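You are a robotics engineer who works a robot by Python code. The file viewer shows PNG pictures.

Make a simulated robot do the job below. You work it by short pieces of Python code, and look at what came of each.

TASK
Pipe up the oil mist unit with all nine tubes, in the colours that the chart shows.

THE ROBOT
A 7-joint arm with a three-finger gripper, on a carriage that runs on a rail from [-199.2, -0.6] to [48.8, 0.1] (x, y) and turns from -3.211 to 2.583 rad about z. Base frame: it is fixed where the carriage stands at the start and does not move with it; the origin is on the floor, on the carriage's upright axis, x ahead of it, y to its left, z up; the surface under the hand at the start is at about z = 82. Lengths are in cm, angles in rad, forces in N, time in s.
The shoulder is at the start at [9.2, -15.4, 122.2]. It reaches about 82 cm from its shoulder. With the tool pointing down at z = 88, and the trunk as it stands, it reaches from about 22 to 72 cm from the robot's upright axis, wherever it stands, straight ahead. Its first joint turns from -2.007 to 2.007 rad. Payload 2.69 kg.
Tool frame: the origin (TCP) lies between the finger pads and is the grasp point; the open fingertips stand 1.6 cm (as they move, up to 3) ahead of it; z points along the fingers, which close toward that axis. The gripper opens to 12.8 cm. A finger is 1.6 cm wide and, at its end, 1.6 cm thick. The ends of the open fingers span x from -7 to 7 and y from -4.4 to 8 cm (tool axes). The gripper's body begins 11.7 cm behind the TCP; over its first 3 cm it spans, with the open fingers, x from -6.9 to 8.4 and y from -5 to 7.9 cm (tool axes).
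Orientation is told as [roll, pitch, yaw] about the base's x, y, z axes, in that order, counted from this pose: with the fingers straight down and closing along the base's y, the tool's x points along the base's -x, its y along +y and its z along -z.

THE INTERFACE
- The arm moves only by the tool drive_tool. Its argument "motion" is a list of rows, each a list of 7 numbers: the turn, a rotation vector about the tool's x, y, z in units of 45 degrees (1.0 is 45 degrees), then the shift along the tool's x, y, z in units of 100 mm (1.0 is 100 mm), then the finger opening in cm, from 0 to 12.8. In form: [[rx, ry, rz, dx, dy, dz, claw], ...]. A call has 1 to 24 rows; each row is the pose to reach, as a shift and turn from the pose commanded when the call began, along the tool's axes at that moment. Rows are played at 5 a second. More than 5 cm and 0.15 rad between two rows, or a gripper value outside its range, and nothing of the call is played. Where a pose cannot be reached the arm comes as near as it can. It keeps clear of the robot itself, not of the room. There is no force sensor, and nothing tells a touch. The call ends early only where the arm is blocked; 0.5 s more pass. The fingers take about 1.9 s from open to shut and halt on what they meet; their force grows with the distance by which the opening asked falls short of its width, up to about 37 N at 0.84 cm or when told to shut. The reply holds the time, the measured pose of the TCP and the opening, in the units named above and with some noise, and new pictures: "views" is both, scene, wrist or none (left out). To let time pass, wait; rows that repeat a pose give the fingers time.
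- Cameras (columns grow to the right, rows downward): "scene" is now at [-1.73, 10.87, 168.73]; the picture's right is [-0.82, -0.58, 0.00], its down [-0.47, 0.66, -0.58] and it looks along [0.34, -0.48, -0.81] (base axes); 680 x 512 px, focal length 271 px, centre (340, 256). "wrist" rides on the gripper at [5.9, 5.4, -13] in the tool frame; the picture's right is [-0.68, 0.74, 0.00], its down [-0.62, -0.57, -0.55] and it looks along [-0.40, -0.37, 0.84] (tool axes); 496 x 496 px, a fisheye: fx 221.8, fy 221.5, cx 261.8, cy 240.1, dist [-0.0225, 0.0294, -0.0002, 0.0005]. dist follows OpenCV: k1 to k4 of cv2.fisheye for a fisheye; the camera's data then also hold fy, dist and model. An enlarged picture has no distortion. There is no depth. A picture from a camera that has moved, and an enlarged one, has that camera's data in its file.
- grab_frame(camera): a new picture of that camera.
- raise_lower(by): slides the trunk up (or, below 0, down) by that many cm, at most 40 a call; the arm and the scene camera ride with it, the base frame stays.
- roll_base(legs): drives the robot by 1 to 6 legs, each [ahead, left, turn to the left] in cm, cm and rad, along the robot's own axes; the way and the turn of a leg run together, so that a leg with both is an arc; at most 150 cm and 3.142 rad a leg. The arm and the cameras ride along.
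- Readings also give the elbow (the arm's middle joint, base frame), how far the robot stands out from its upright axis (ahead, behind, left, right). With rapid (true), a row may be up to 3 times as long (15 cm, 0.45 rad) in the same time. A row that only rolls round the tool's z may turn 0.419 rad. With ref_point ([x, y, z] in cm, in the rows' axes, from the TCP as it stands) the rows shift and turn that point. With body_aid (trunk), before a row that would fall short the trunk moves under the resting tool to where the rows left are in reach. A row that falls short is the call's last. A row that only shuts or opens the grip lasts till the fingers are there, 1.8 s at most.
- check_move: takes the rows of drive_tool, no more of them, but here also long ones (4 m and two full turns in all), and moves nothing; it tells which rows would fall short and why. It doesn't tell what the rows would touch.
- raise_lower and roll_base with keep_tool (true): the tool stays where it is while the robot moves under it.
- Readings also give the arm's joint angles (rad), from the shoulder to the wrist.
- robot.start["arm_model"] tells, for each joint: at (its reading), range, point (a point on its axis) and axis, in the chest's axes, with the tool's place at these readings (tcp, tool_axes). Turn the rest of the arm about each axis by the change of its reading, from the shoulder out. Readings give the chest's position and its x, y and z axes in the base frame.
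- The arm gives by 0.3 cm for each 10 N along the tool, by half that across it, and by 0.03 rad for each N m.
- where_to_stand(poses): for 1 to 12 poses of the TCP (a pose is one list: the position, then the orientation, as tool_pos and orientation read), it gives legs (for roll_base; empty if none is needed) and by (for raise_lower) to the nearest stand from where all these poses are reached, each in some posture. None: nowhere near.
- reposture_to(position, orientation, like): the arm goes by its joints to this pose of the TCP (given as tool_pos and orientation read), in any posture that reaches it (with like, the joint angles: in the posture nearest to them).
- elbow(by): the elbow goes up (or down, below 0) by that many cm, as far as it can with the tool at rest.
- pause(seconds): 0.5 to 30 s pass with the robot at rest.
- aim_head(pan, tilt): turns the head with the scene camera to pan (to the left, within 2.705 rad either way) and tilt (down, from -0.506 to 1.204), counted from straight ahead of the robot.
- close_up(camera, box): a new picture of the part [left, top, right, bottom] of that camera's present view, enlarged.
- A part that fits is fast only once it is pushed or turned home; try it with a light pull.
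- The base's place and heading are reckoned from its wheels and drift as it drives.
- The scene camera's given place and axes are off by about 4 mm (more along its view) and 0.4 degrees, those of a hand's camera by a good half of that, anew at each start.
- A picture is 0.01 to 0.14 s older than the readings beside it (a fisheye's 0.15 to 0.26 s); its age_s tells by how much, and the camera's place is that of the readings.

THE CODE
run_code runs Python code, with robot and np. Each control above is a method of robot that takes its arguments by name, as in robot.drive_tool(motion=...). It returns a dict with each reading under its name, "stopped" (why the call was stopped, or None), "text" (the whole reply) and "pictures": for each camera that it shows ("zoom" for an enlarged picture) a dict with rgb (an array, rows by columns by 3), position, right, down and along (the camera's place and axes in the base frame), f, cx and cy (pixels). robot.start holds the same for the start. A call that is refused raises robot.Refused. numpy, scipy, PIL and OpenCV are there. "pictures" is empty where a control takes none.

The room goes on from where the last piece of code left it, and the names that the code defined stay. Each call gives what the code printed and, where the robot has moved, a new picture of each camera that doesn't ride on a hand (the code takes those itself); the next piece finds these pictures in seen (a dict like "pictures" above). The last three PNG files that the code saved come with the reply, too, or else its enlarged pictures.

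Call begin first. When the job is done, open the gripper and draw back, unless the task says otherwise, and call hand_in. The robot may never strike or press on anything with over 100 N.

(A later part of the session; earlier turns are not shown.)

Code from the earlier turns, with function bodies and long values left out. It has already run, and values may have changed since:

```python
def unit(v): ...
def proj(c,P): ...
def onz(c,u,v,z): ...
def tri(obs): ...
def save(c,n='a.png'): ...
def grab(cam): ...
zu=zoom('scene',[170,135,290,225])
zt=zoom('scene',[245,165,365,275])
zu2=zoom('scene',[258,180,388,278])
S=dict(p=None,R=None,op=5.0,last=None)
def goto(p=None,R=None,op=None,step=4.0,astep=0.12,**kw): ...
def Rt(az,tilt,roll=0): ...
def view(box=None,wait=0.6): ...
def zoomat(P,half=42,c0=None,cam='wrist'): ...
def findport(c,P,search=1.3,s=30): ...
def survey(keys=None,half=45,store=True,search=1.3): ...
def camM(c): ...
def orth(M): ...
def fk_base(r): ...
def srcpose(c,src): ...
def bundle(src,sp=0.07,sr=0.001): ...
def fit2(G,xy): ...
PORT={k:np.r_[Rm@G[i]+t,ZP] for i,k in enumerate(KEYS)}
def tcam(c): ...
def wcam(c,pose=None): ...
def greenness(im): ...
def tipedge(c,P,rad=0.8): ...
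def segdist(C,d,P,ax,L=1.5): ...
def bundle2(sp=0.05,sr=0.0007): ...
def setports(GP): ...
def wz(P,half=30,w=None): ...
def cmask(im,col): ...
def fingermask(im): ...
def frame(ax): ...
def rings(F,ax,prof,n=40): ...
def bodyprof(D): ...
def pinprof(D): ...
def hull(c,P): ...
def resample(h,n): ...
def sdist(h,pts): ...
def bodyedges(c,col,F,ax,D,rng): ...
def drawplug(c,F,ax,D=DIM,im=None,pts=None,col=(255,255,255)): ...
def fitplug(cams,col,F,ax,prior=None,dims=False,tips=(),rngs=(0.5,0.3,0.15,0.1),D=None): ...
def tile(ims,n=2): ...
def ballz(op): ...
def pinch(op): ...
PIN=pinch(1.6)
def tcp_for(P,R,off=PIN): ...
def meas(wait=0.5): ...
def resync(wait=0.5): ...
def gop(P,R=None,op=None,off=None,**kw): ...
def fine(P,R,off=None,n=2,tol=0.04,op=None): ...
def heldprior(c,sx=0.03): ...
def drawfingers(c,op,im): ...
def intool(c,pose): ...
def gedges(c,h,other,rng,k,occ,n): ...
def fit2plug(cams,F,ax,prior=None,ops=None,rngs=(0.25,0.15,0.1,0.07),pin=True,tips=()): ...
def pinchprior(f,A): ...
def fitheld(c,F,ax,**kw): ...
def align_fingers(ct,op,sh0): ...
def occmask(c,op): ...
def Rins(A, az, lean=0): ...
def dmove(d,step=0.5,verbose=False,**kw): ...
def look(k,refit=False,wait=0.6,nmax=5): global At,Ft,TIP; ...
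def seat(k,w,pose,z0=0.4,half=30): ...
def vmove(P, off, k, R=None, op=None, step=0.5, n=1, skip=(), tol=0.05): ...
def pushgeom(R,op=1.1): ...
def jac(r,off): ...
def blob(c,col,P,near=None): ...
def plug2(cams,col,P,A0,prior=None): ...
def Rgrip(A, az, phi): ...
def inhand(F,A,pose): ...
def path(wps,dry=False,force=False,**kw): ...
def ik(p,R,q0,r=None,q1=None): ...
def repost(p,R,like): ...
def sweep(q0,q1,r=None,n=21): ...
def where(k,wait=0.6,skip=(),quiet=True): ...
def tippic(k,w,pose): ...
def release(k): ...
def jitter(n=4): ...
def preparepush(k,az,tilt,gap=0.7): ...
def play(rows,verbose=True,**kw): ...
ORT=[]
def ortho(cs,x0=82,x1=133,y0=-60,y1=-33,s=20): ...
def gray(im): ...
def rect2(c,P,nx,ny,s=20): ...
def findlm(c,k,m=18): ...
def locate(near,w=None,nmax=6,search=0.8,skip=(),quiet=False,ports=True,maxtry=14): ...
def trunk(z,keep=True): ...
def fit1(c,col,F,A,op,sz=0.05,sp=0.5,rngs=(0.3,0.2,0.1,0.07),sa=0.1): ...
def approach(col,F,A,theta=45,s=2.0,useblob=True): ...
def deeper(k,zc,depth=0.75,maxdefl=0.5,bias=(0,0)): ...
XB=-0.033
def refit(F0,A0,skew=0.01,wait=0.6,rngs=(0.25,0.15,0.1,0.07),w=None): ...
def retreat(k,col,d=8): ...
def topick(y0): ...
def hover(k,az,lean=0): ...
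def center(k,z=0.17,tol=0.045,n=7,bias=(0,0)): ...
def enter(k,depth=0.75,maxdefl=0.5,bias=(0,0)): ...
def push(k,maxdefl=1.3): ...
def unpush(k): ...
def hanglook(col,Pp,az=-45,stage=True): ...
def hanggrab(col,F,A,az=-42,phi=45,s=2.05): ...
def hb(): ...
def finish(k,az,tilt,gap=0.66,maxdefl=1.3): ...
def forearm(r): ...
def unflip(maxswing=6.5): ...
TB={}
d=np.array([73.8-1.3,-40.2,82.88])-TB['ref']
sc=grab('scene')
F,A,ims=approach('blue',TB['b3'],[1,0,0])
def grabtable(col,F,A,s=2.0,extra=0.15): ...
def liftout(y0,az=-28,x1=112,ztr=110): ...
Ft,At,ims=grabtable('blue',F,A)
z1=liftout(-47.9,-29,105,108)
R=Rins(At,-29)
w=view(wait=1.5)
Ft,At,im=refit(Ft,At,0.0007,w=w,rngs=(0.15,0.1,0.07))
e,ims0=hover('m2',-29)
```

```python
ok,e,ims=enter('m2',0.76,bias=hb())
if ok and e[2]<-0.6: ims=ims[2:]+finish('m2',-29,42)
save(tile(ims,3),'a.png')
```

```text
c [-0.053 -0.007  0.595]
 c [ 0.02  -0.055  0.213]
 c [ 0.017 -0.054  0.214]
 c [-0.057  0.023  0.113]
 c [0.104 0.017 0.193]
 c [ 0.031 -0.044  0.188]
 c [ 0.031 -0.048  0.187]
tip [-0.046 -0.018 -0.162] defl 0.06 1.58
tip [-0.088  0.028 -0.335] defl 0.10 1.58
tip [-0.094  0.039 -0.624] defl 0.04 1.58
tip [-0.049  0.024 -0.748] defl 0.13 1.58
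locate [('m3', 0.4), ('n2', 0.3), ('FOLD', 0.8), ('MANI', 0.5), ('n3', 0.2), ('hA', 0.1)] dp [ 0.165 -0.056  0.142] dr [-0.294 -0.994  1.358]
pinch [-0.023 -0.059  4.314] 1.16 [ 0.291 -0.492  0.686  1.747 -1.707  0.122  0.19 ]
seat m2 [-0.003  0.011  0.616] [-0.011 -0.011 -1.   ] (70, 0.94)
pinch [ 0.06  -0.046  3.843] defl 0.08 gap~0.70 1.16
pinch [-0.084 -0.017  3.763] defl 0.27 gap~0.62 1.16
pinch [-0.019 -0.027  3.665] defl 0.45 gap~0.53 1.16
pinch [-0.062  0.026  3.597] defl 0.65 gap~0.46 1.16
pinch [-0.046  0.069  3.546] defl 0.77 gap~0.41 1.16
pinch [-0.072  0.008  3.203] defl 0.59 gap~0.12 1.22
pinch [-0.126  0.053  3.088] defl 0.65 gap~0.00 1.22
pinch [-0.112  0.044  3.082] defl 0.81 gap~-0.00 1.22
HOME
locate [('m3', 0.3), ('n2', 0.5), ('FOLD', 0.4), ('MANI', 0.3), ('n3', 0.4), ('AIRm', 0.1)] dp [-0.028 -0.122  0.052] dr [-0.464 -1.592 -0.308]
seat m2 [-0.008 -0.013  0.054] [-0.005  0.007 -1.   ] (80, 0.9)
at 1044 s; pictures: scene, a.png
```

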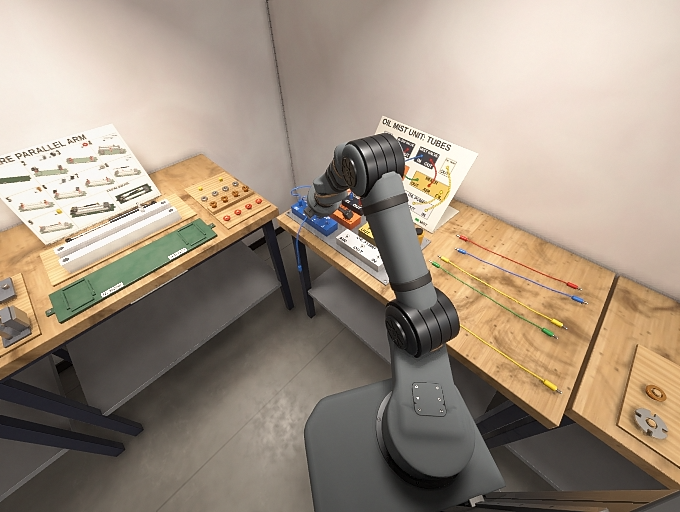

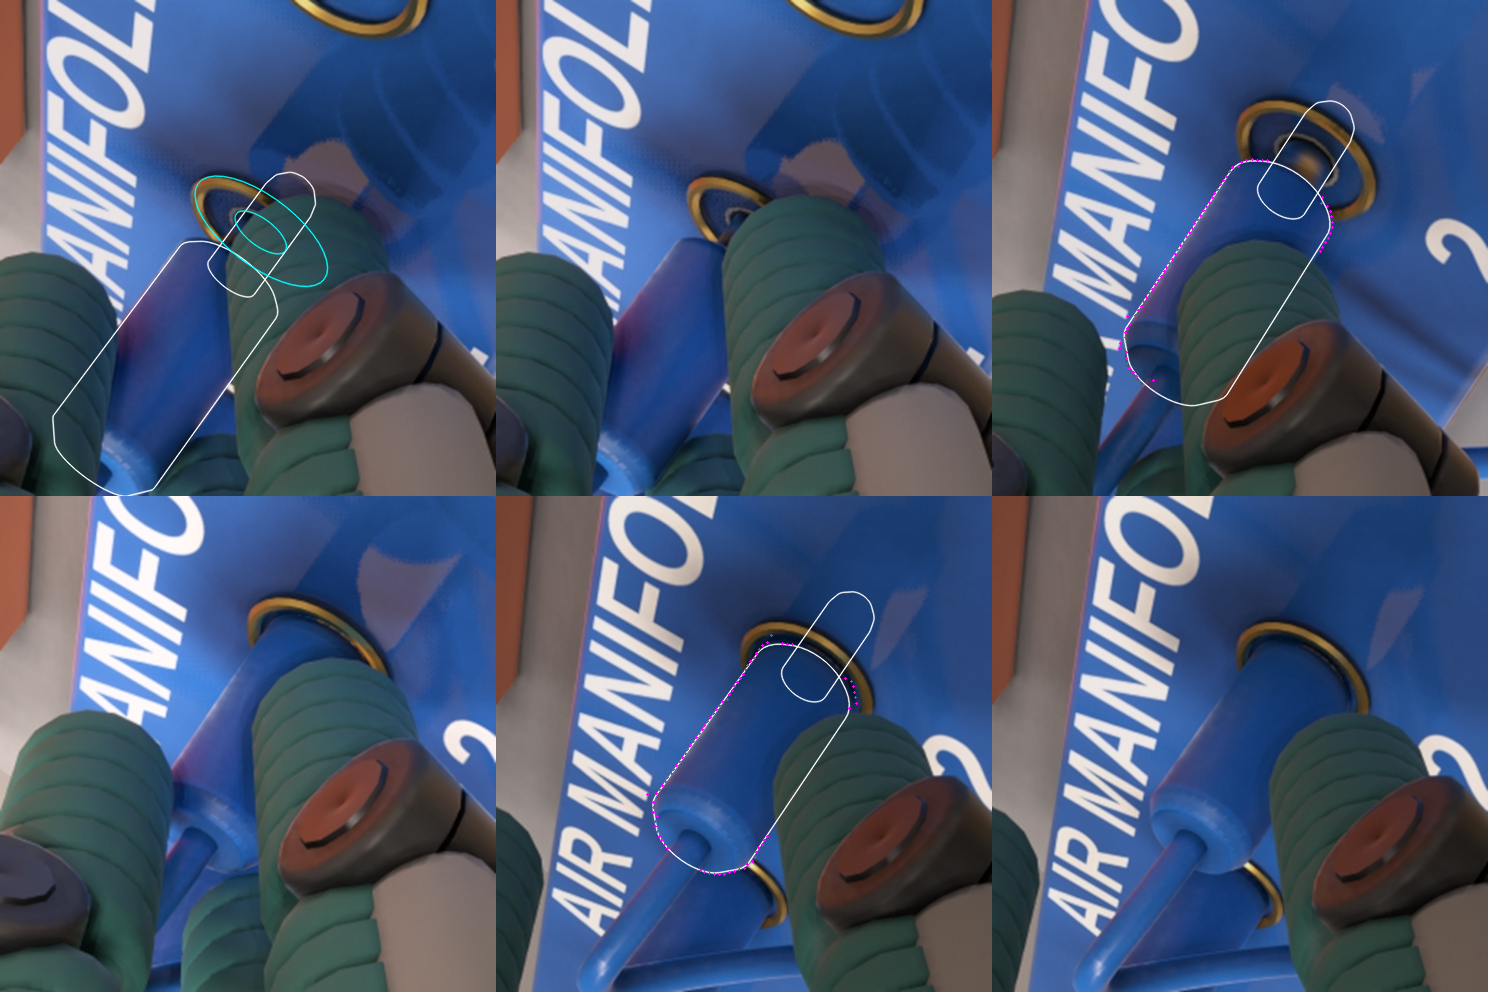

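```python
retreat('m2','blue')
F,A,ims=hanglook('blue',[119.5,-26.5,64]);save(tile(ims),'a.png')
```

```text
at [112.99 -20.19  70.7 ] err [-0.113 -0.087 -0.104] 0.005 open 4.51 q [ 0.194 -0.995  1.306  1.751 -2.288  0.955  1.218]
plug F [119.775 -26.585  62.866] A [-0.045  0.014 -0.999] (315, 1.0) [0.01 0.01]
at 1055 s; pictures: scene, c.png, a.png
```

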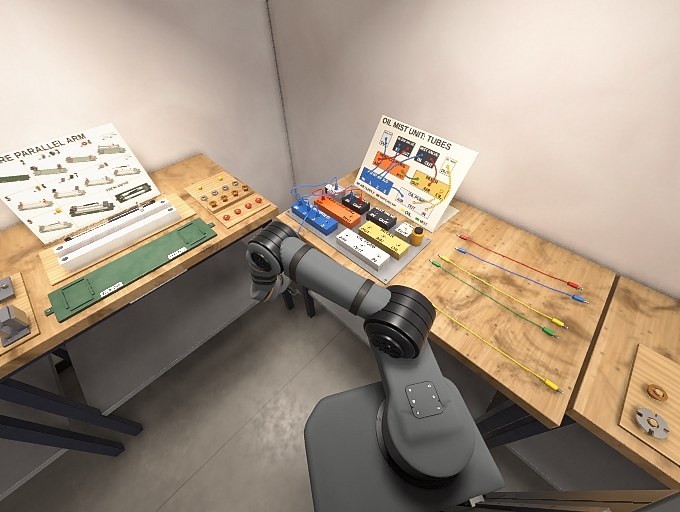

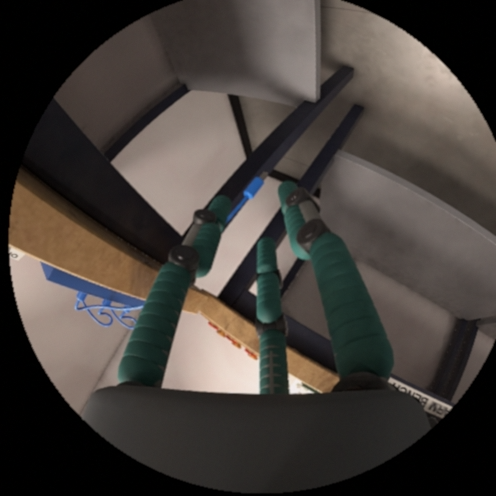

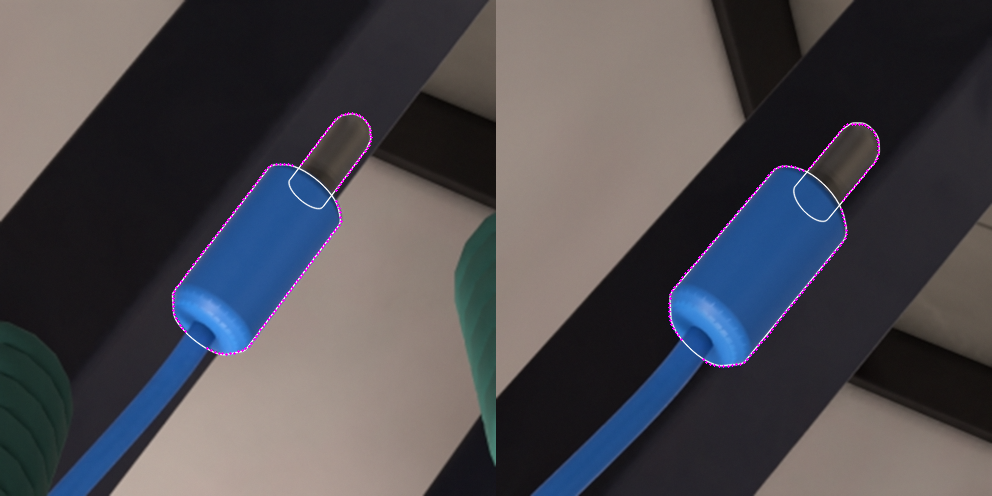

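```python
Ft,At,ims=hanggrab('blue',F,A,-45,42);save(tile(ims),'a.png')
cs=[c for w_,zs_ in ORT for c in zs_]
good=[]
for c in cs:
    uv=proj(c,[85.7,-55.3,88.5])
    if 70<uv[0]<426 and 70<uv[1]<426: good.append(c)
print(len(good),[c['position'] for c in good])
save(tile([c['rgb'] for c in good[:4]]),'b.png')
print('cap',tri([(zu,569,222),(zu2,594,252)]))
```

```text
fit [119.923 -26.61   62.93 ] d [ 0.148 -0.026  0.064] (149, 0.99)
  s 3.29  lateral -0.08  outward 2.28  phi 42.1  skew 0.005
fit [119.859 -26.666  62.844] d [-0.063 -0.056 -0.086] (141, 0.99)
  s 2.05  lateral 0.06  outward 0.29  phi 41.6  skew -0.003
fit [119.896 -26.625  62.854] d [0.037 0.041 0.01 ] (97, 1.0)
  s 2.07  lateral 0.07  outward -0.09  phi 41.7  skew -0.005
  s 2.25  lateral -0.03  outward 0.10  phi 41.8  skew -0.002
  open 1.56 tip [-0.039  1.572  5.093] (77, 0.95)
2 [array([ 97.095, -35.427, 113.892]), array([ 90.231, -36.535, 115.753])]
cap (array([ 85.497, -55.998,  88.635]), [0.12218549829280914, 0.12218549829279163])
at 1069 s; pictures: scene, a.png, b.png
```

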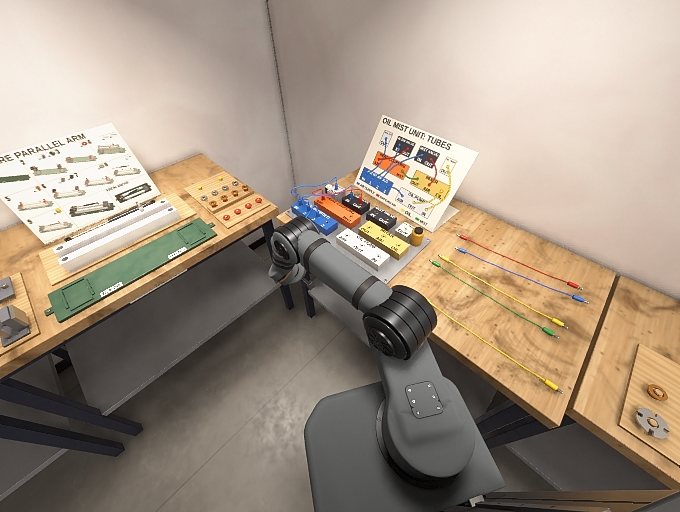

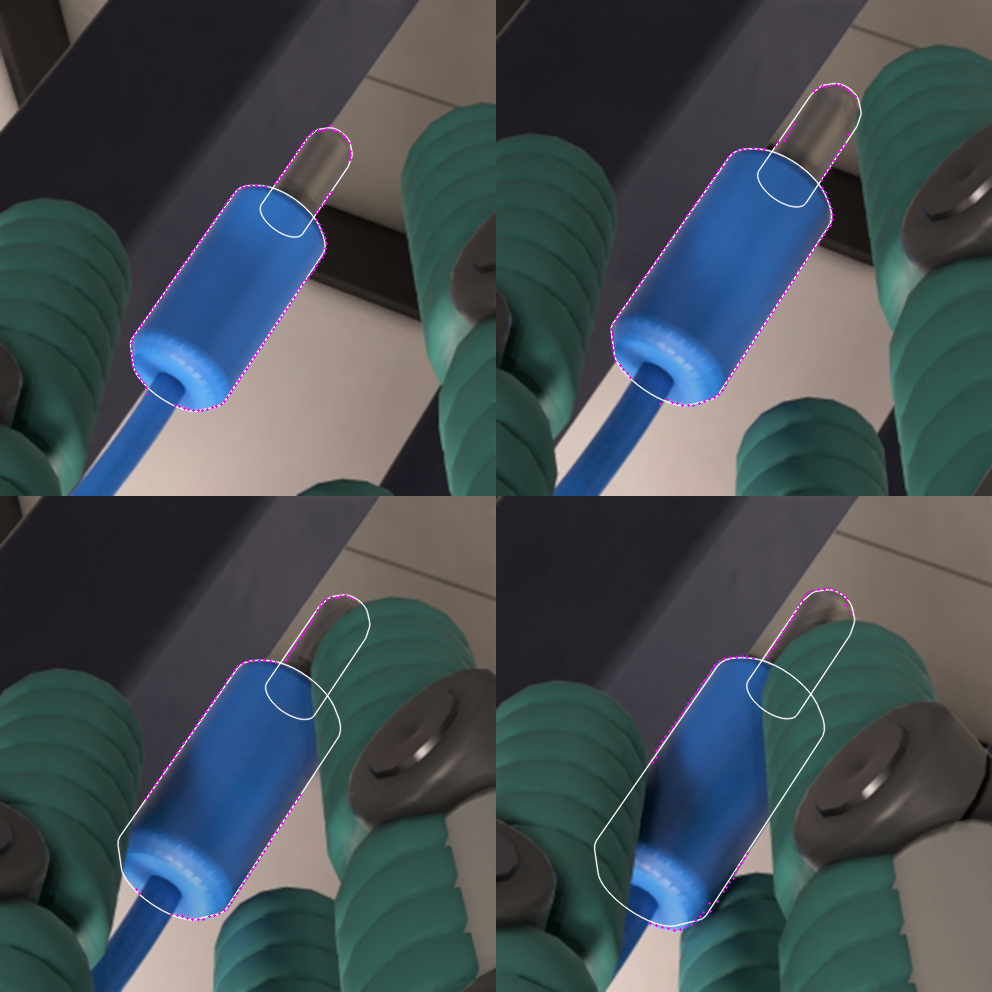

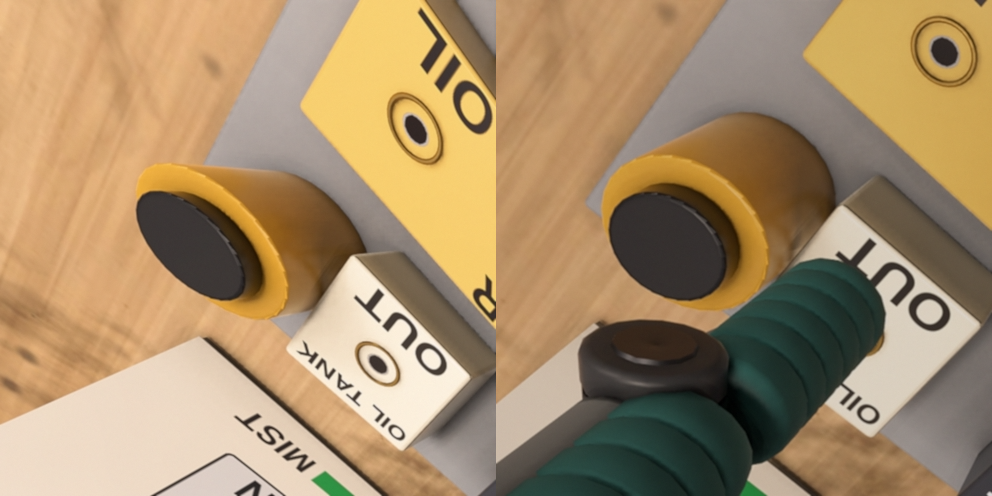

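```python
R1=Rins(At,-42);R=Rins(At,-46)
wps=[([116.5,-22.5,69],R1),([116,-22,94],R1),([117,-32,107],R1),([113.5,-48,106],R),([107,-55,100],R),(PORT['vIN']+[-0.5,0.4,8],R)]
r=path(wps,step=1.5)
w=view(wait=1.0);save(w,'c.png')
F1,A1,im=refit(Ft,At,0.05,w=w,rngs=(0.15,0.1,0.07))
Ft,At,im=refit(Ft,At,0.0007,w=w,rngs=(0.15,0.1,0.07))
sc=grab('scene');save(zoomat([116,-44,88],50,sc,'scene'),'b.png')
e,ims0=hover('vIN',-46);save(tile([im]+ims0,3),'a.png')
```

```text
at [101.63 -52.88  95.69] err [-0.458  0.104  0.138] 0.008 open 1.56 q [ 0.173  0.11   0.504  1.916 -0.681 -0.023 -0.897]
  s 2.20  lateral -0.03  outward 0.07  phi 42.7  skew 0.012
  open 1.56 tip [0.013 1.602 4.999] (81, 0.96)
  s 2.23  lateral -0.03  outward 0.07  phi 40.6  skew -0.002
  open 1.56 tip [-0.038  1.524  5.111] (78, 0.97)
locate [('vIN', 0.4), ('vOUT', 0.7), ('MISTv', 0.5), ('vI', 0.5), ('VALv', 0.6), ('vO', 0.6)] dp [0.067 0.046 0.01 ] dr [ 0.438 -0.257 -0.068]
locate [('vIN', 0.5), ('vOUT', 0.6), ('MISTv', 0.9), ('vI', 0.4), ('VALv', 0.9), ('vO', 0.3)] dp [0.11  0.031 0.132] dr [-0.32  -0.264  1.09 ]
tip rel port [ 0.043 -0.075  0.632] axis [ 0.002 -0.001 -1.   ] q [ 0.075  0.248  0.625  1.861 -0.672 -0.08  -0.913]
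at 1096 s; pictures: scene, c.png, b.png, a.png
```

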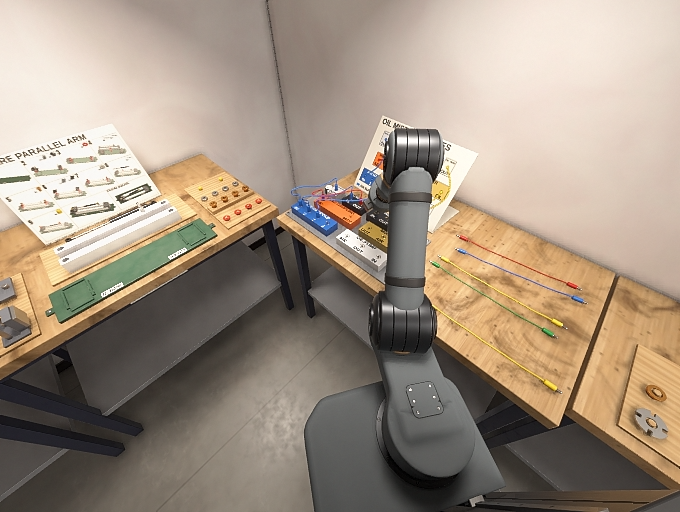

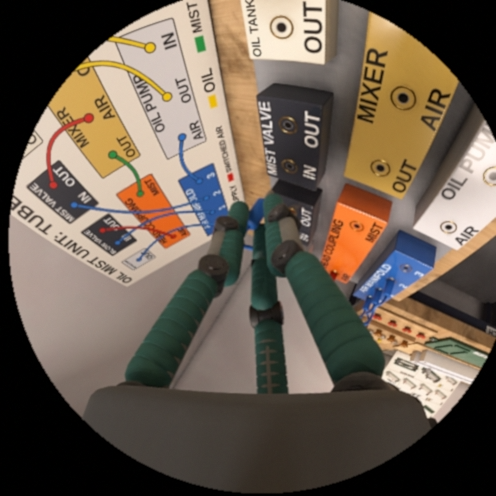

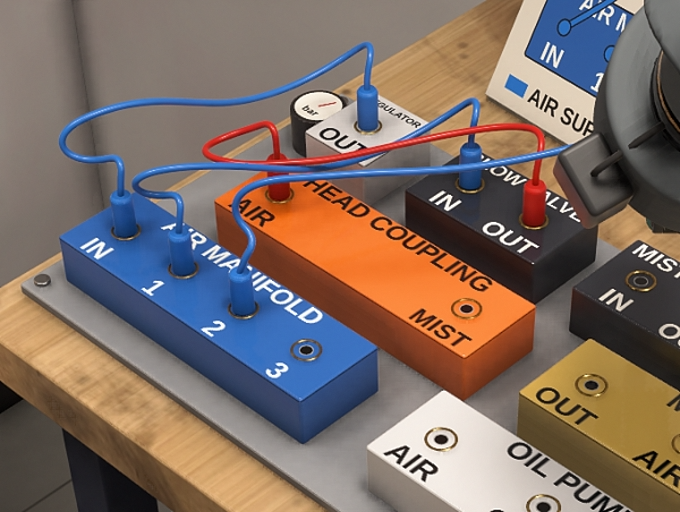

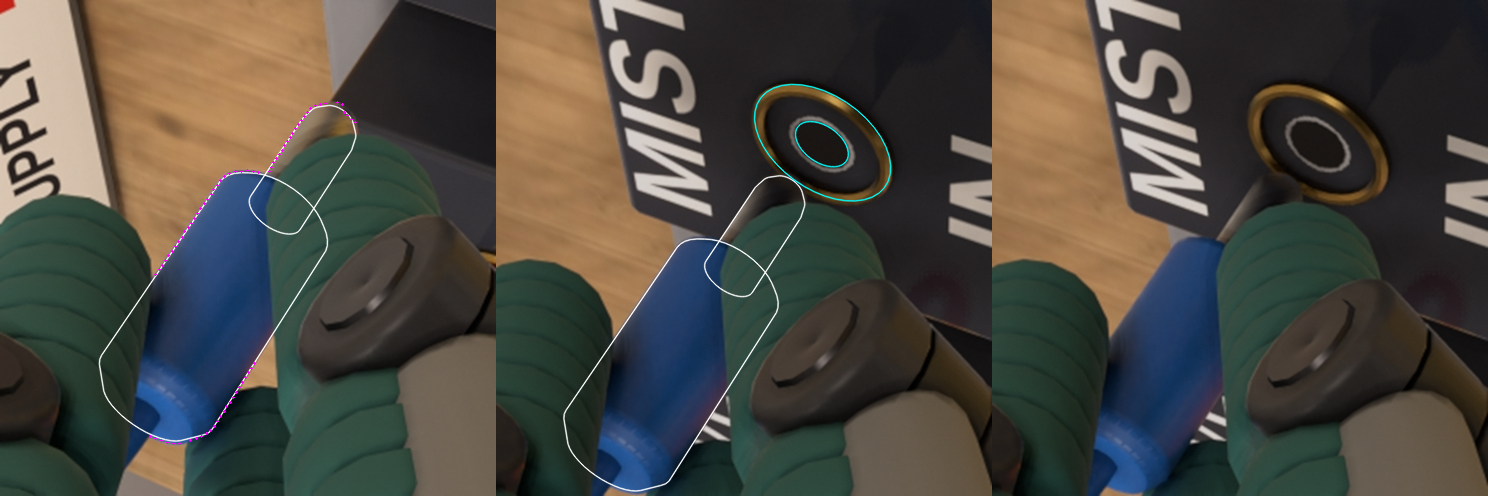

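```python
ok,e,ims=enter('vIN',0.76,bias=hb())
if ok and e[2]<-0.6: ims=ims[2:]+finish('vIN',-46,38)
save(tile(ims,3),'a.png')
```

```text
c [ 0.086 -0.111  0.628]
 c [0.069 0.082 0.262]
 c [ 0.071 -0.057  0.15 ]
 c [-0.001  0.015  0.149]
tip [-0.025 -0.014 -0.203] defl 0.02 1.56
tip [-0.056  0.04  -0.339] defl 0.10 1.56
tip [-0.081  0.068 -0.473] defl 0.19 1.56
tip [-0.075  0.064 -0.673] defl 0.21 1.56
tip [-0.077  0.062 -0.785] defl 0.31 1.56
locate [('vOUT', 0.7), ('MISTv', 0.3), ('vI', 0.4), ('VALv', 0.8), ('vO', 0.4), ('xOUT', 0.1)] dp [0.042 0.028 0.041] dr [-0.183 -0.807  1.237]
pinch [-0.065 -0.068  4.269] 1.08 [ 0.396 -0.209  0.63   1.791 -0.651  0.084 -0.906]
seat vIN [-0.002  0.006  0.559] [-0.013 -0.001 -1.   ] (67, 0.99)
pinch [-0.014 -0.046  3.852] defl 0.09 gap~0.64 1.08
pinch [-0.047 -0.063  3.744] defl 0.25 gap~0.53 1.08
pinch [-0.049 -0.03   3.68 ] defl 0.46 gap~0.51 1.13
pinch [-0.065  0.01   3.59 ] defl 0.64 gap~0.42 1.13
pinch [-0.05   0.034  3.555] defl 0.78 gap~0.39 1.13
pinch [-0.06   0.047  3.227] defl 0.62 gap~0.06 1.13
pinch [-0.021  0.004  3.155] defl 0.72 gap~-0.01 1.13
pinch [-0.04   0.023  3.138] defl 0.87 gap~-0.03 1.13
HOME
locate [('vOUT', 0.8), ('MISTv', 0.6), ('vI', 0.9), ('VALv', 0.5), ('vO', 0.9), ('xOUT', 0.2)] dp [-0.008 -0.144  0.192] dr [-1.071 -1.914  0.389]
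seat vIN [-0.012 -0.006  0.007] [-0.015 -0.006 -1.   ] (84, 0.95)
at 1148 s; pictures: scene, a.png
```

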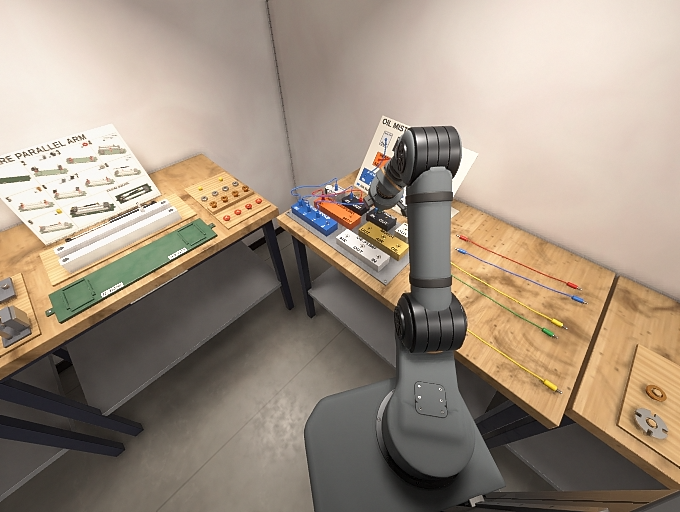

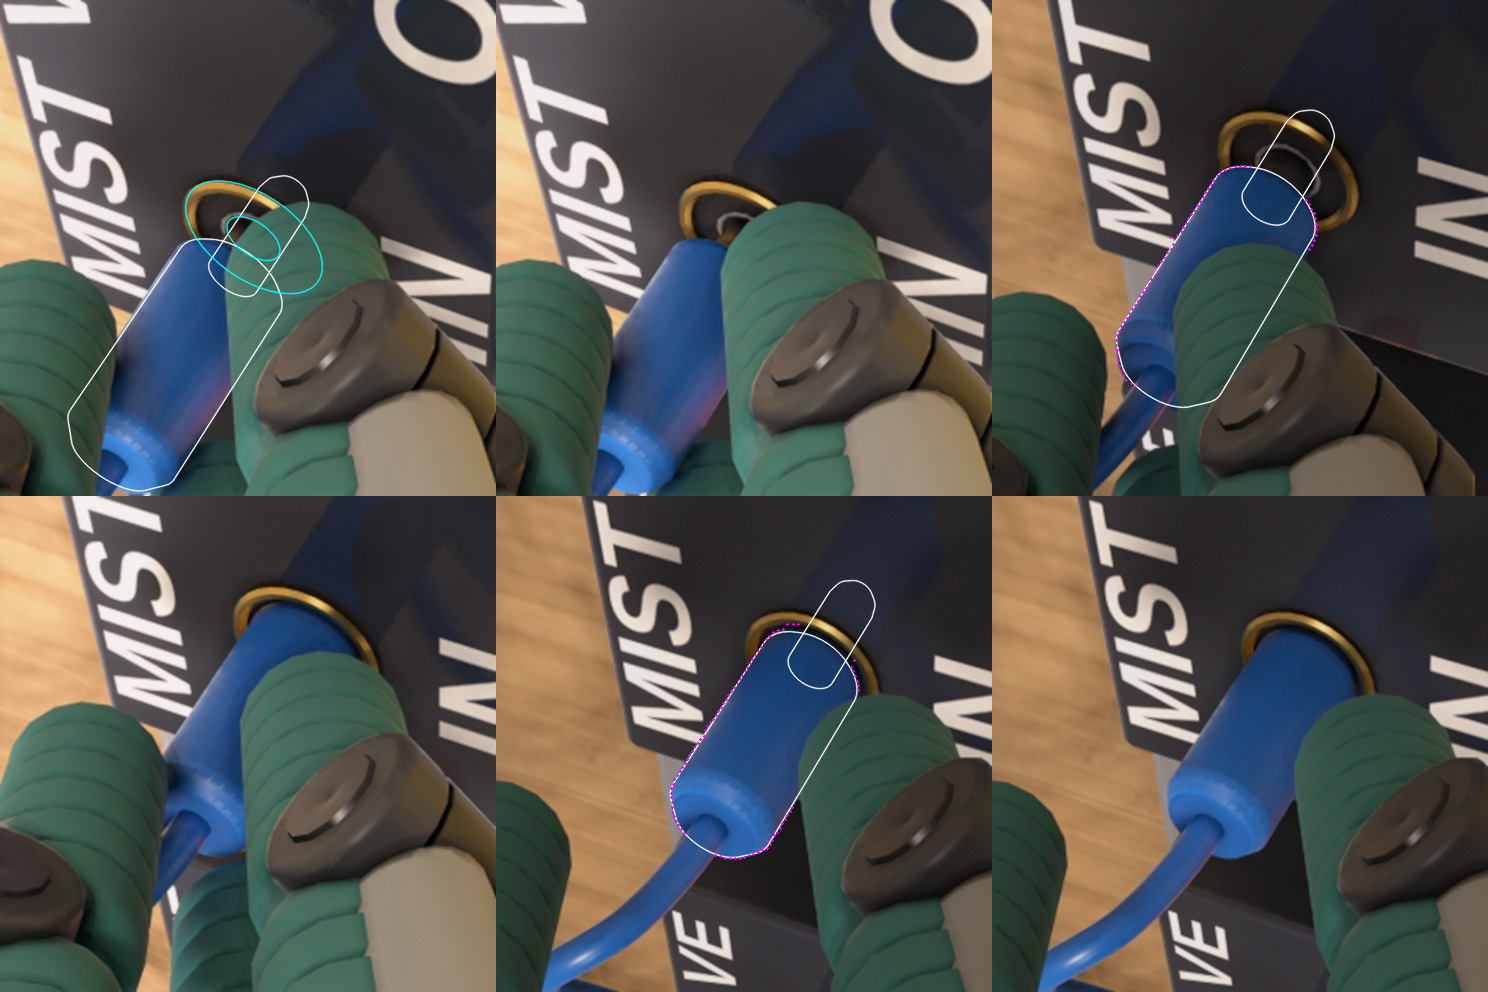

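```python
def topick(y0):
    path([([94,-40,108],Rt(-35,15,180))],step=3,verbose=False)
    trunk(125)
    path([([86,-40,109],Rt(90,0,0)),([76,-40*0.5+y0*0.5,106],Rt(0,0,0)),([72,y0,96],Rt(0,28,0))],step=3,verbose=False)
def liftout(y0,az=-28,x1=112,ztr=110):
    P=S['p']+S['R']@PIN;y1=min(y0,-42)
    path([([P[0]-1,y0,97],Rt(0,32,0)),([68,y1,109],Rt(0,14,-10)),([65,y1,115],Rt(0,5,-25))],step=1.8,astep=0.08,verbose=False)
    path([([64,y1,122],Rt(0,0,-30))],step=0.6,astep=0.08,verbose=False)
    r=robot.pause(seconds=1.0);sc=grab('scene');z1=zoomat([66,y0,98],130,sc,'scene')
    path([([72,-38,122.5],Rt(45,0,0)),([82,-24,122.5],Rt(75,0,0)),([min(x1-4,98),-19,120],Rt(az,0,180)),([min(x1,104),-20,117],Rt(az,20,180))],step=1.5,astep=0.09,verbose=False)
    trunk(ztr,keep=False)
    path([([x1,-22,97],Rins(At,az))],step=1.5,astep=0.06)
    return z1
retreat('vIN','blue',9)
topick(TB['b4'][1])
sc=grab('scene');save(zoomat([112,-45,88],50,sc,'scene'),'b.png')
F,A,ims=approach('blue',TB['b4'],[1,0,0],theta=48);save(tile(ims),'a.png')
```

```text
fit [ 72.556 -62.786  82.886] [0.985 0.17  0.002] d [-0.06   0.232  0.006] (157, 1.0)
fine err [ 0.022  0.084 -0.065] 0.0048
fit [ 72.623 -62.729  82.951] [0.985 0.174 0.001] d [0.068 0.057 0.065] (127, 0.99)
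  s 1.99  lateral -0.18  outward 0.49  phi 42.2  skew 0.003
at 1170 s; pictures: scene, b.png, a.png
```

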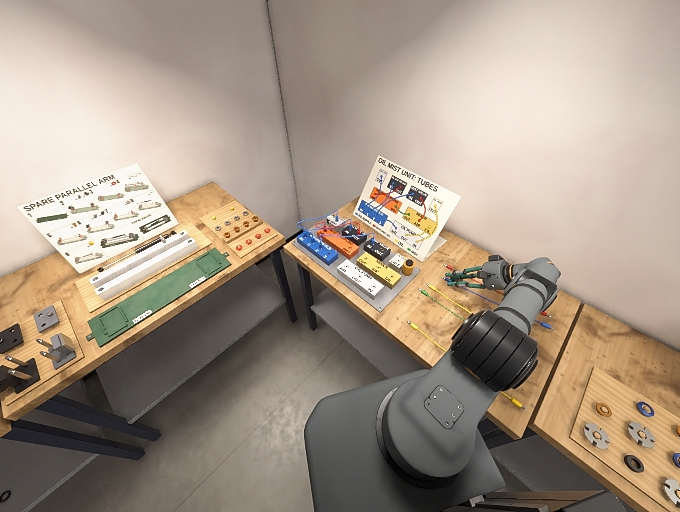

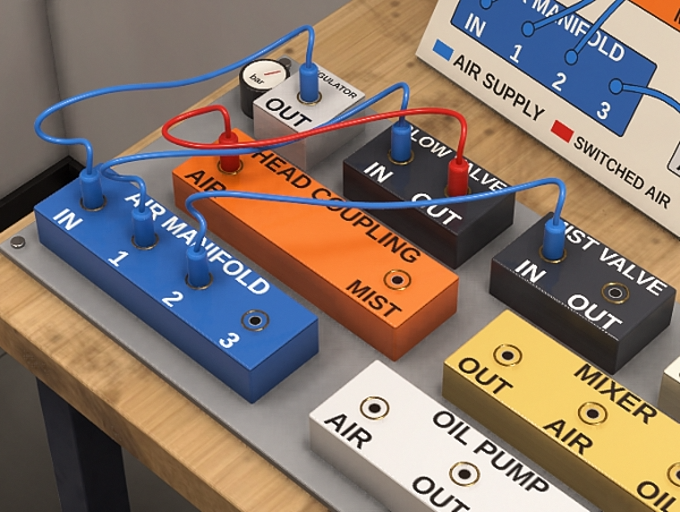

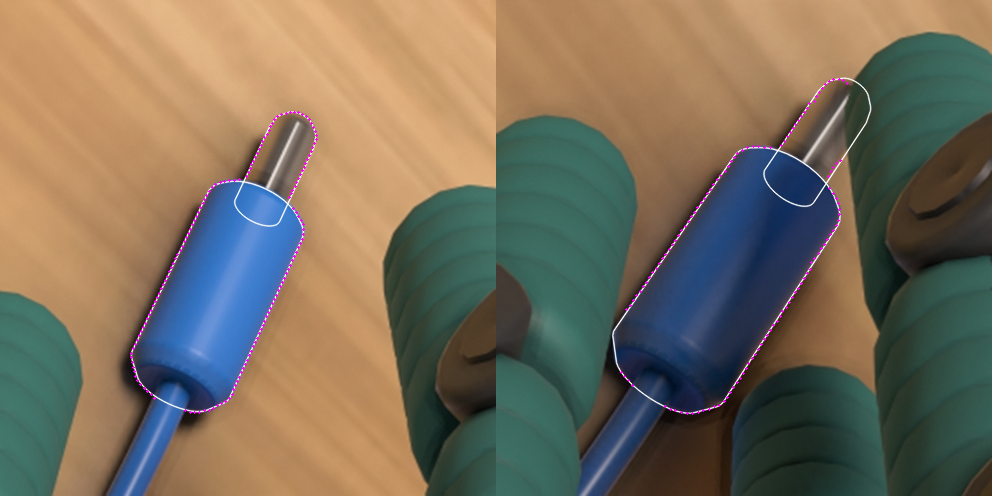

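```python
Ft,At,ims=grabtable('blue',F,A)
z1=liftout(-60.5,-31,101,108);save(z1,'b.png')
R=Rins(At,-31)
path([([104,-32,95.5],R),([109,-37,95],R),(PORT['m3']+[-0.7,0.3,7.5],R)],step=1.2)
w=view(wait=1.5);save(w,'c.png')
Ft,At,im=refit(Ft,At,0.0007,w=w,rngs=(0.15,0.1,0.07))
e,ims0=hover('m3',-31);save(tile(ims+[im]+ims0,3),'a.png')
```

```text
!!! STOP None [0.057 0.074 0.138] 0.002086117768364223
t: 1170.5
tool_pos: [69.57, -63.21, 85.52]
orientation: [0.833, 0.004, -1.4]
opening: 2.07
joint angles: [1.11, -0.026, 1.808, 0.377, 0.37, 1.578, -1.073]
elbow: [50.54, -45.58, 114.69]
out of reach, approached as far as the arm can: row 1 (row 1: the arm can't take that pose from this posture; short by 0.4 cm and 0.0 rad)
joints allow a turn about the tool's z of: [4.014, -1.92]
trunk travel left (down, up): [-86.7, 12.3]
robot x, y, heading: [48.3, 0.01, -0.551]
stands out: [54.5, 235.0, 22.9, 151.1]
chest position: [48.33, 0.11, 125.12]
chest axes: [[0.853, -0.5219, 0.0], [0.5219, 0.853, 0.0], [0.0, 0.0, 1.0]]
head pan, tilt: [-0.251, 0.85]
Traceback (most recent call last):
  File "code98", line 4, in grabtable
    gop(F-A*s+[0,0,0.3],R,op=2.1,step=0.3,verbose=False)
    ~~~^^^^^^^^^^^^^^^^^^^^^^^^^^^^^^^^^^^^^^^^^^^^^^^^^
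  File "code22", line 8, in gop
    return goto(tcp_for(P,R,PIN if off is None else off),R,op,**kw)
  File "code10", line 32, in goto
    return play(mkrows([(p,R,op)],S['p'],S['R'],step,astep),**kw)
  File "code62", line 14, in play
    print('!!! STOP',r['stopped'],e,ea);print(r['text']);sync(r);raise RuntimeError('move stopped')
                                                                 ^^^^^^^^^^^^^^^^^^^^^^^^^^^^^^^^^^
RuntimeError: move stopped
at 1170 s; pictures: scene
```

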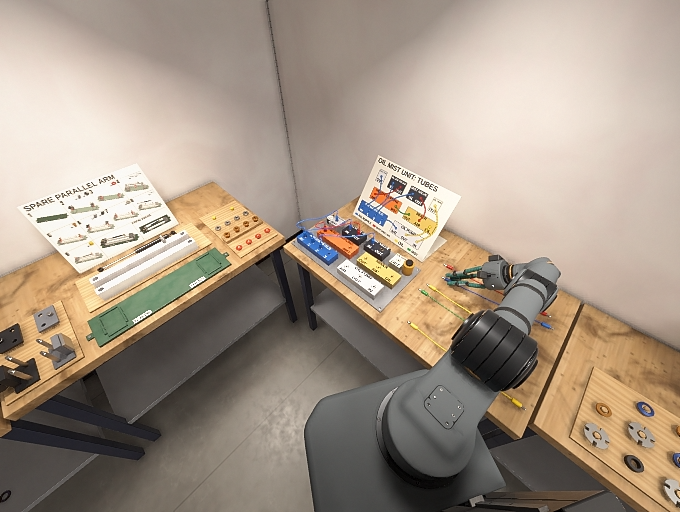

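```python
resync();S['op']=2.1
goto(S['p']+[0,0,0.5],op=2.6,verbose=False);dmove([0,0,4],step=1.5)
trunk(112)
print(S['last']['joint angles'])
F,A,ims=approach('blue',F*[1,1,0]+[0,0,82.88],A,theta=48);save(tile(ims),'a.png');print(S['last']['joint angles'])
```

```text
[0.981, 0.145, 1.157, 1.066, 0.361, 1.58, -1.124]
fit [ 72.483 -62.689  82.879] [0.986 0.169 0.001] d [-0.028 -0.005 -0.001] (156, 0.99)
fine err [ 0.063 -0.047  0.008] 0.0058
fit [ 72.6   -62.597  82.892] [ 0.985  0.173 -0.002] d [0.117 0.092 0.013] (127, 0.99)
  s 2.03  lateral 0.07  outward 0.52  phi 42.0  skew 0.003
[0.979, 0.148, 1.274, 1.011, 0.394, 1.524, -1.152]
at 1181 s; pictures: scene, a.png
```

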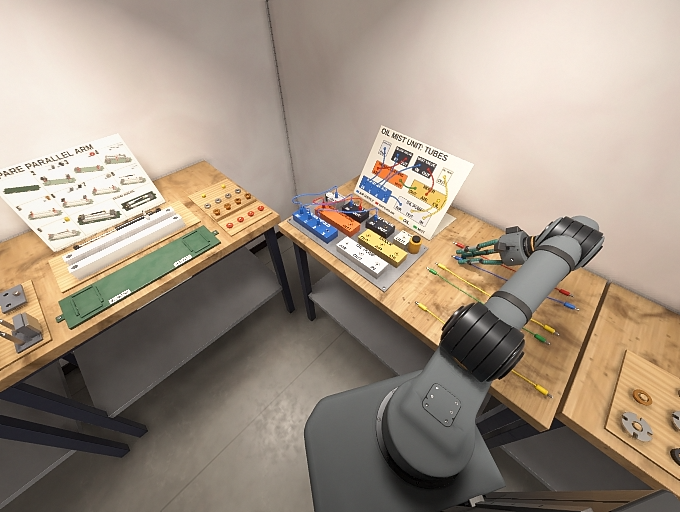

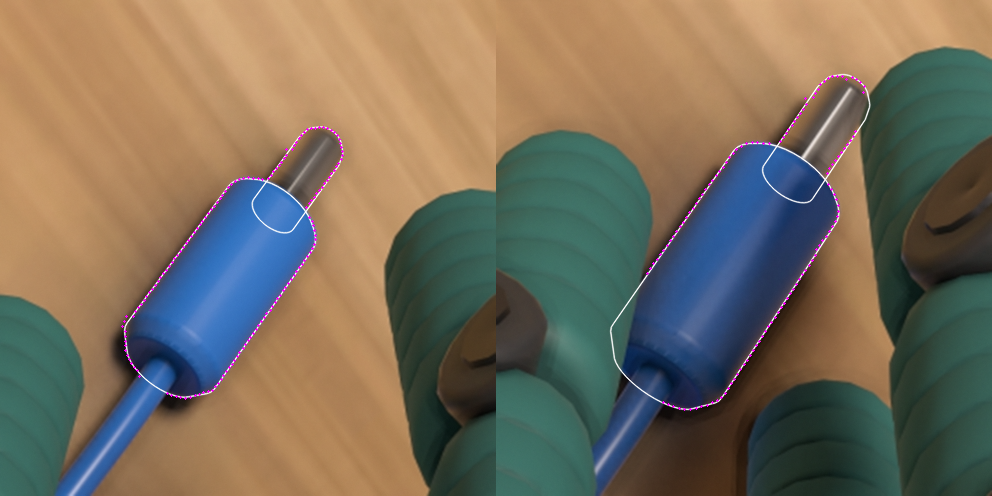

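```python
Ft,At,ims=grabtable('blue',F,A)
path([([70,-61,94],Rt(3,38,0))],step=1.8,verbose=False);trunk(126)
z1=liftout(-59,-31,101,108);save(z1,'b.png')
R=Rins(At,-31)
path([([104,-32,95.5],R),([109,-37,95],R),(PORT['m3']+[-0.7,0.3,7.5],R)],step=1.2)
w=view(wait=1.5);save(w,'c.png')
Ft,At,im=refit(Ft,At,0.0007,w=w,rngs=(0.15,0.1,0.07))
e,ims0=hover('m3',-31);save(tile(ims+[im]+ims0,3),'a.png')
```

```text
fk-cmd [-0.121 -0.1    0.149]
fit [ 72.454 -62.686  82.907] [ 0.986  0.168 -0.003] d [-0.146 -0.089  0.015] (92, 0.93)
  s 1.96  lateral 0.03  outward 0.16  phi 41.6  skew 0.002
  s 2.13  lateral -0.03  outward 0.24  phi 42.0  skew 0.001
  open 1.58 tip [-0.028  1.397  5.087] (78, 0.99)
at [ 98.97 -20.81  98.21] err [-0.205  0.095  0.044] 0.004 open 1.58 q [ 0.78  -1.595  0.22   2.26  -1.539  0.597  0.295]
at [110.76 -36.41  94.91] err [-0.202  0.068 -0.135] 0.003 open 1.58 q [ 0.609 -0.897  0.548  1.852 -1.471  0.218 -0.002]
  s 2.09  lateral -0.03  outward 0.26  phi 44.8  skew 0.001
  open 1.58 tip [-0.027  1.486  4.964] (70, 0.97)
locate [('m3', 0.2), ('n3', 0.1), ('FOLD', 0.4), ('n2', 0.2), ('hMIST', 0.1), ('pAIR', 0.1)] dp [-0.031 -0.155  0.041] dr [ 0.234 -0.786 -1.069]
locate [('m3', 0.7), ('n3', 0.5), ('FOLD', 0.7), ('hMIST', 0.4), ('pAIR', 0.3), ('hM', 1.0)] dp [-0.018 -0.013 -0.046] dr [1.875 1.024 1.324]
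tip rel port [ 0.092 -0.052  0.628] axis [ 0.003 -0.001 -1.   ] q [ 0.948 -1.3    0.759  1.649 -1.742  0.276  0.281]
at 1238 s; pictures: scene, b.png, c.png, a.png
```

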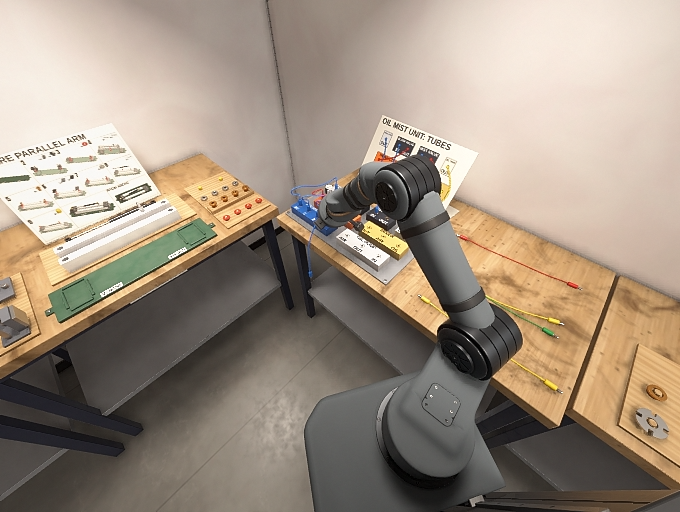

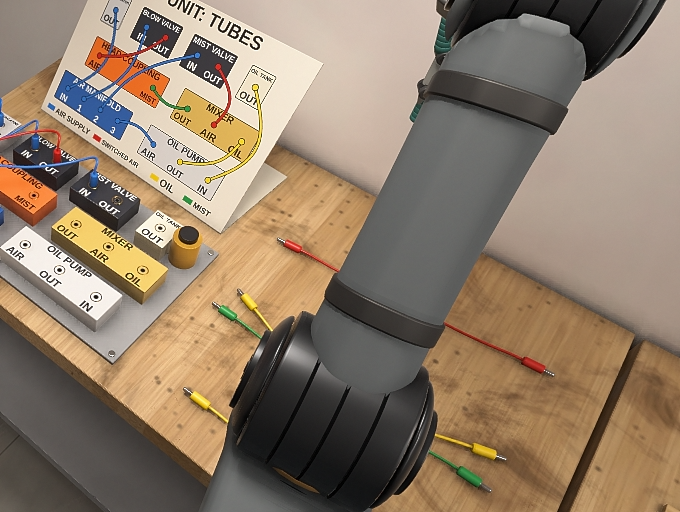

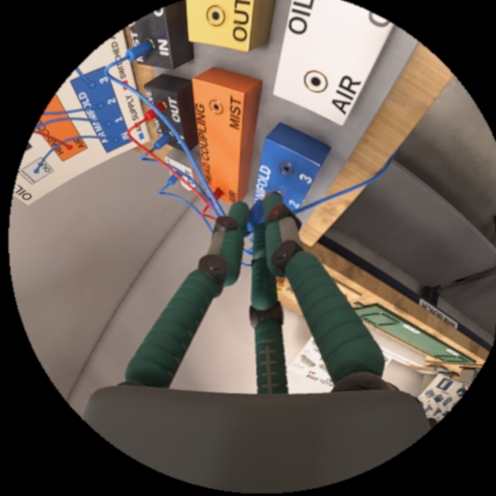

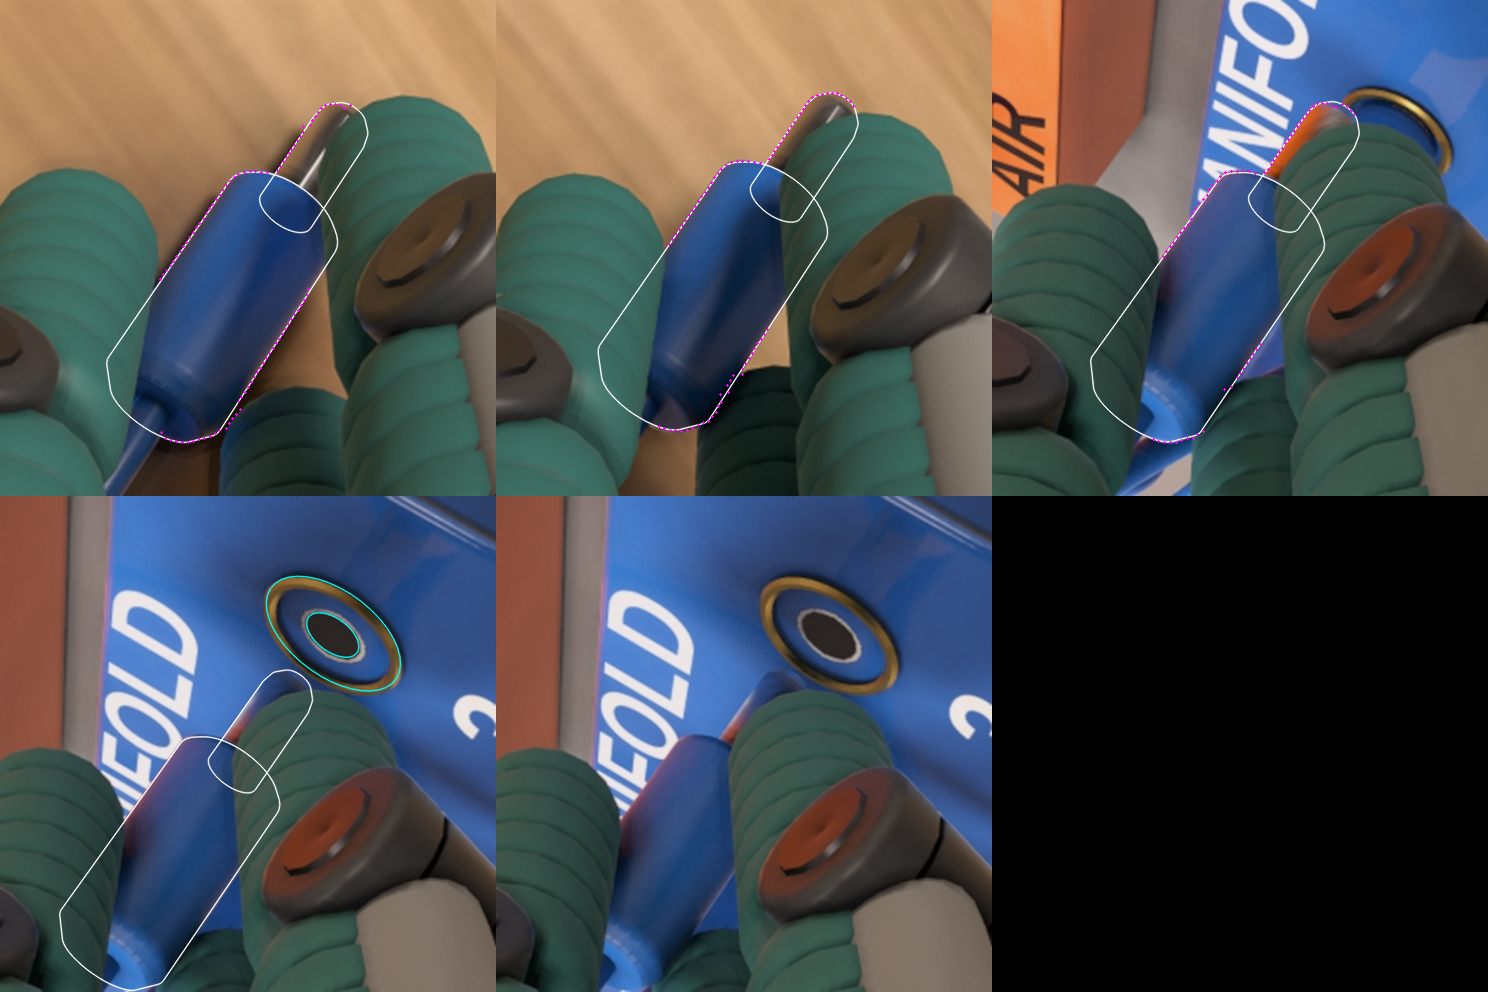

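```python
ok,e,ims=enter('m3',0.76,bias=hb())
if ok and e[2]<-0.6: ims=ims[2:]+finish('m3',-31,40)
save(tile(ims,3),'a.png')
sc=grab('scene');save(zoomat([55,-52,83],95,sc,'scene'),'b.png')
```

```text
c [ 0.143 -0.087  0.627]
 c [-0.051 -0.085  0.21 ]
 c [-0.048 -0.087  0.209]
 c [0.03  0.008 0.145]
tip [ 0.015 -0.026 -0.181] defl 0.04 1.58
tip [ 0.011 -0.031 -0.359] defl 0.08 1.58
tip [ 0.006 -0.027 -0.45 ] defl 0.21 1.58
tip [-0.059  0.012 -0.752] defl 0.13 1.58
locate [('n3', 0.3), ('hMIST', 0.4), ('pAIR', 0.4), ('hM', 0.7), ('pA', 1.0), ('LING', 0.6)] dp [ 0.013 -0.063  0.007] dr [-0.152 -1.306  1.325]
pinch [-0.003 -0.083  4.388] 1.13 [ 0.583 -0.852  0.635  1.801 -1.475  0.195  0.009]
seat m3 [-0.002  0.007  0.595] [-0.003  0.011 -1.   ] (71, 0.93)
pinch [0.026 0.011 3.853] defl 0.09 gap~0.71 1.16
pinch [-0.056  0.087  3.764] defl 0.27 gap~0.62 1.16
pinch [-0.032 -0.023  3.655] defl 0.44 gap~0.52 1.16
pinch [-0.001  0.048  3.563] defl 0.61 gap~0.47 1.21
pinch [-0.088  0.092  3.509] defl 0.73 gap~0.41 1.21
pinch [-0.014  0.017  3.212] defl 0.60 gap~0.14 1.24
pinch [-0.044  0.047  3.077] defl 0.64 gap~-0.06 1.16
pinch [-0.047  0.029  3.07 ] defl 0.80 gap~-0.03 1.21
HOME
locate [('FOLD', 0.5), ('hMIST', 0.5), ('pAIR', 0.4), ('hM', 0.7), ('pA', 1.0), ('LING', 0.5)] dp [ 0.063 -0.025  0.107] dr [-0.27  -1.076  0.999]
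seat m3 [-0.008 -0.017  0.057] [-0.     0.012 -1.   ] (76, 0.91)
at 1292 s; pictures: scene, a.png, b.png
```

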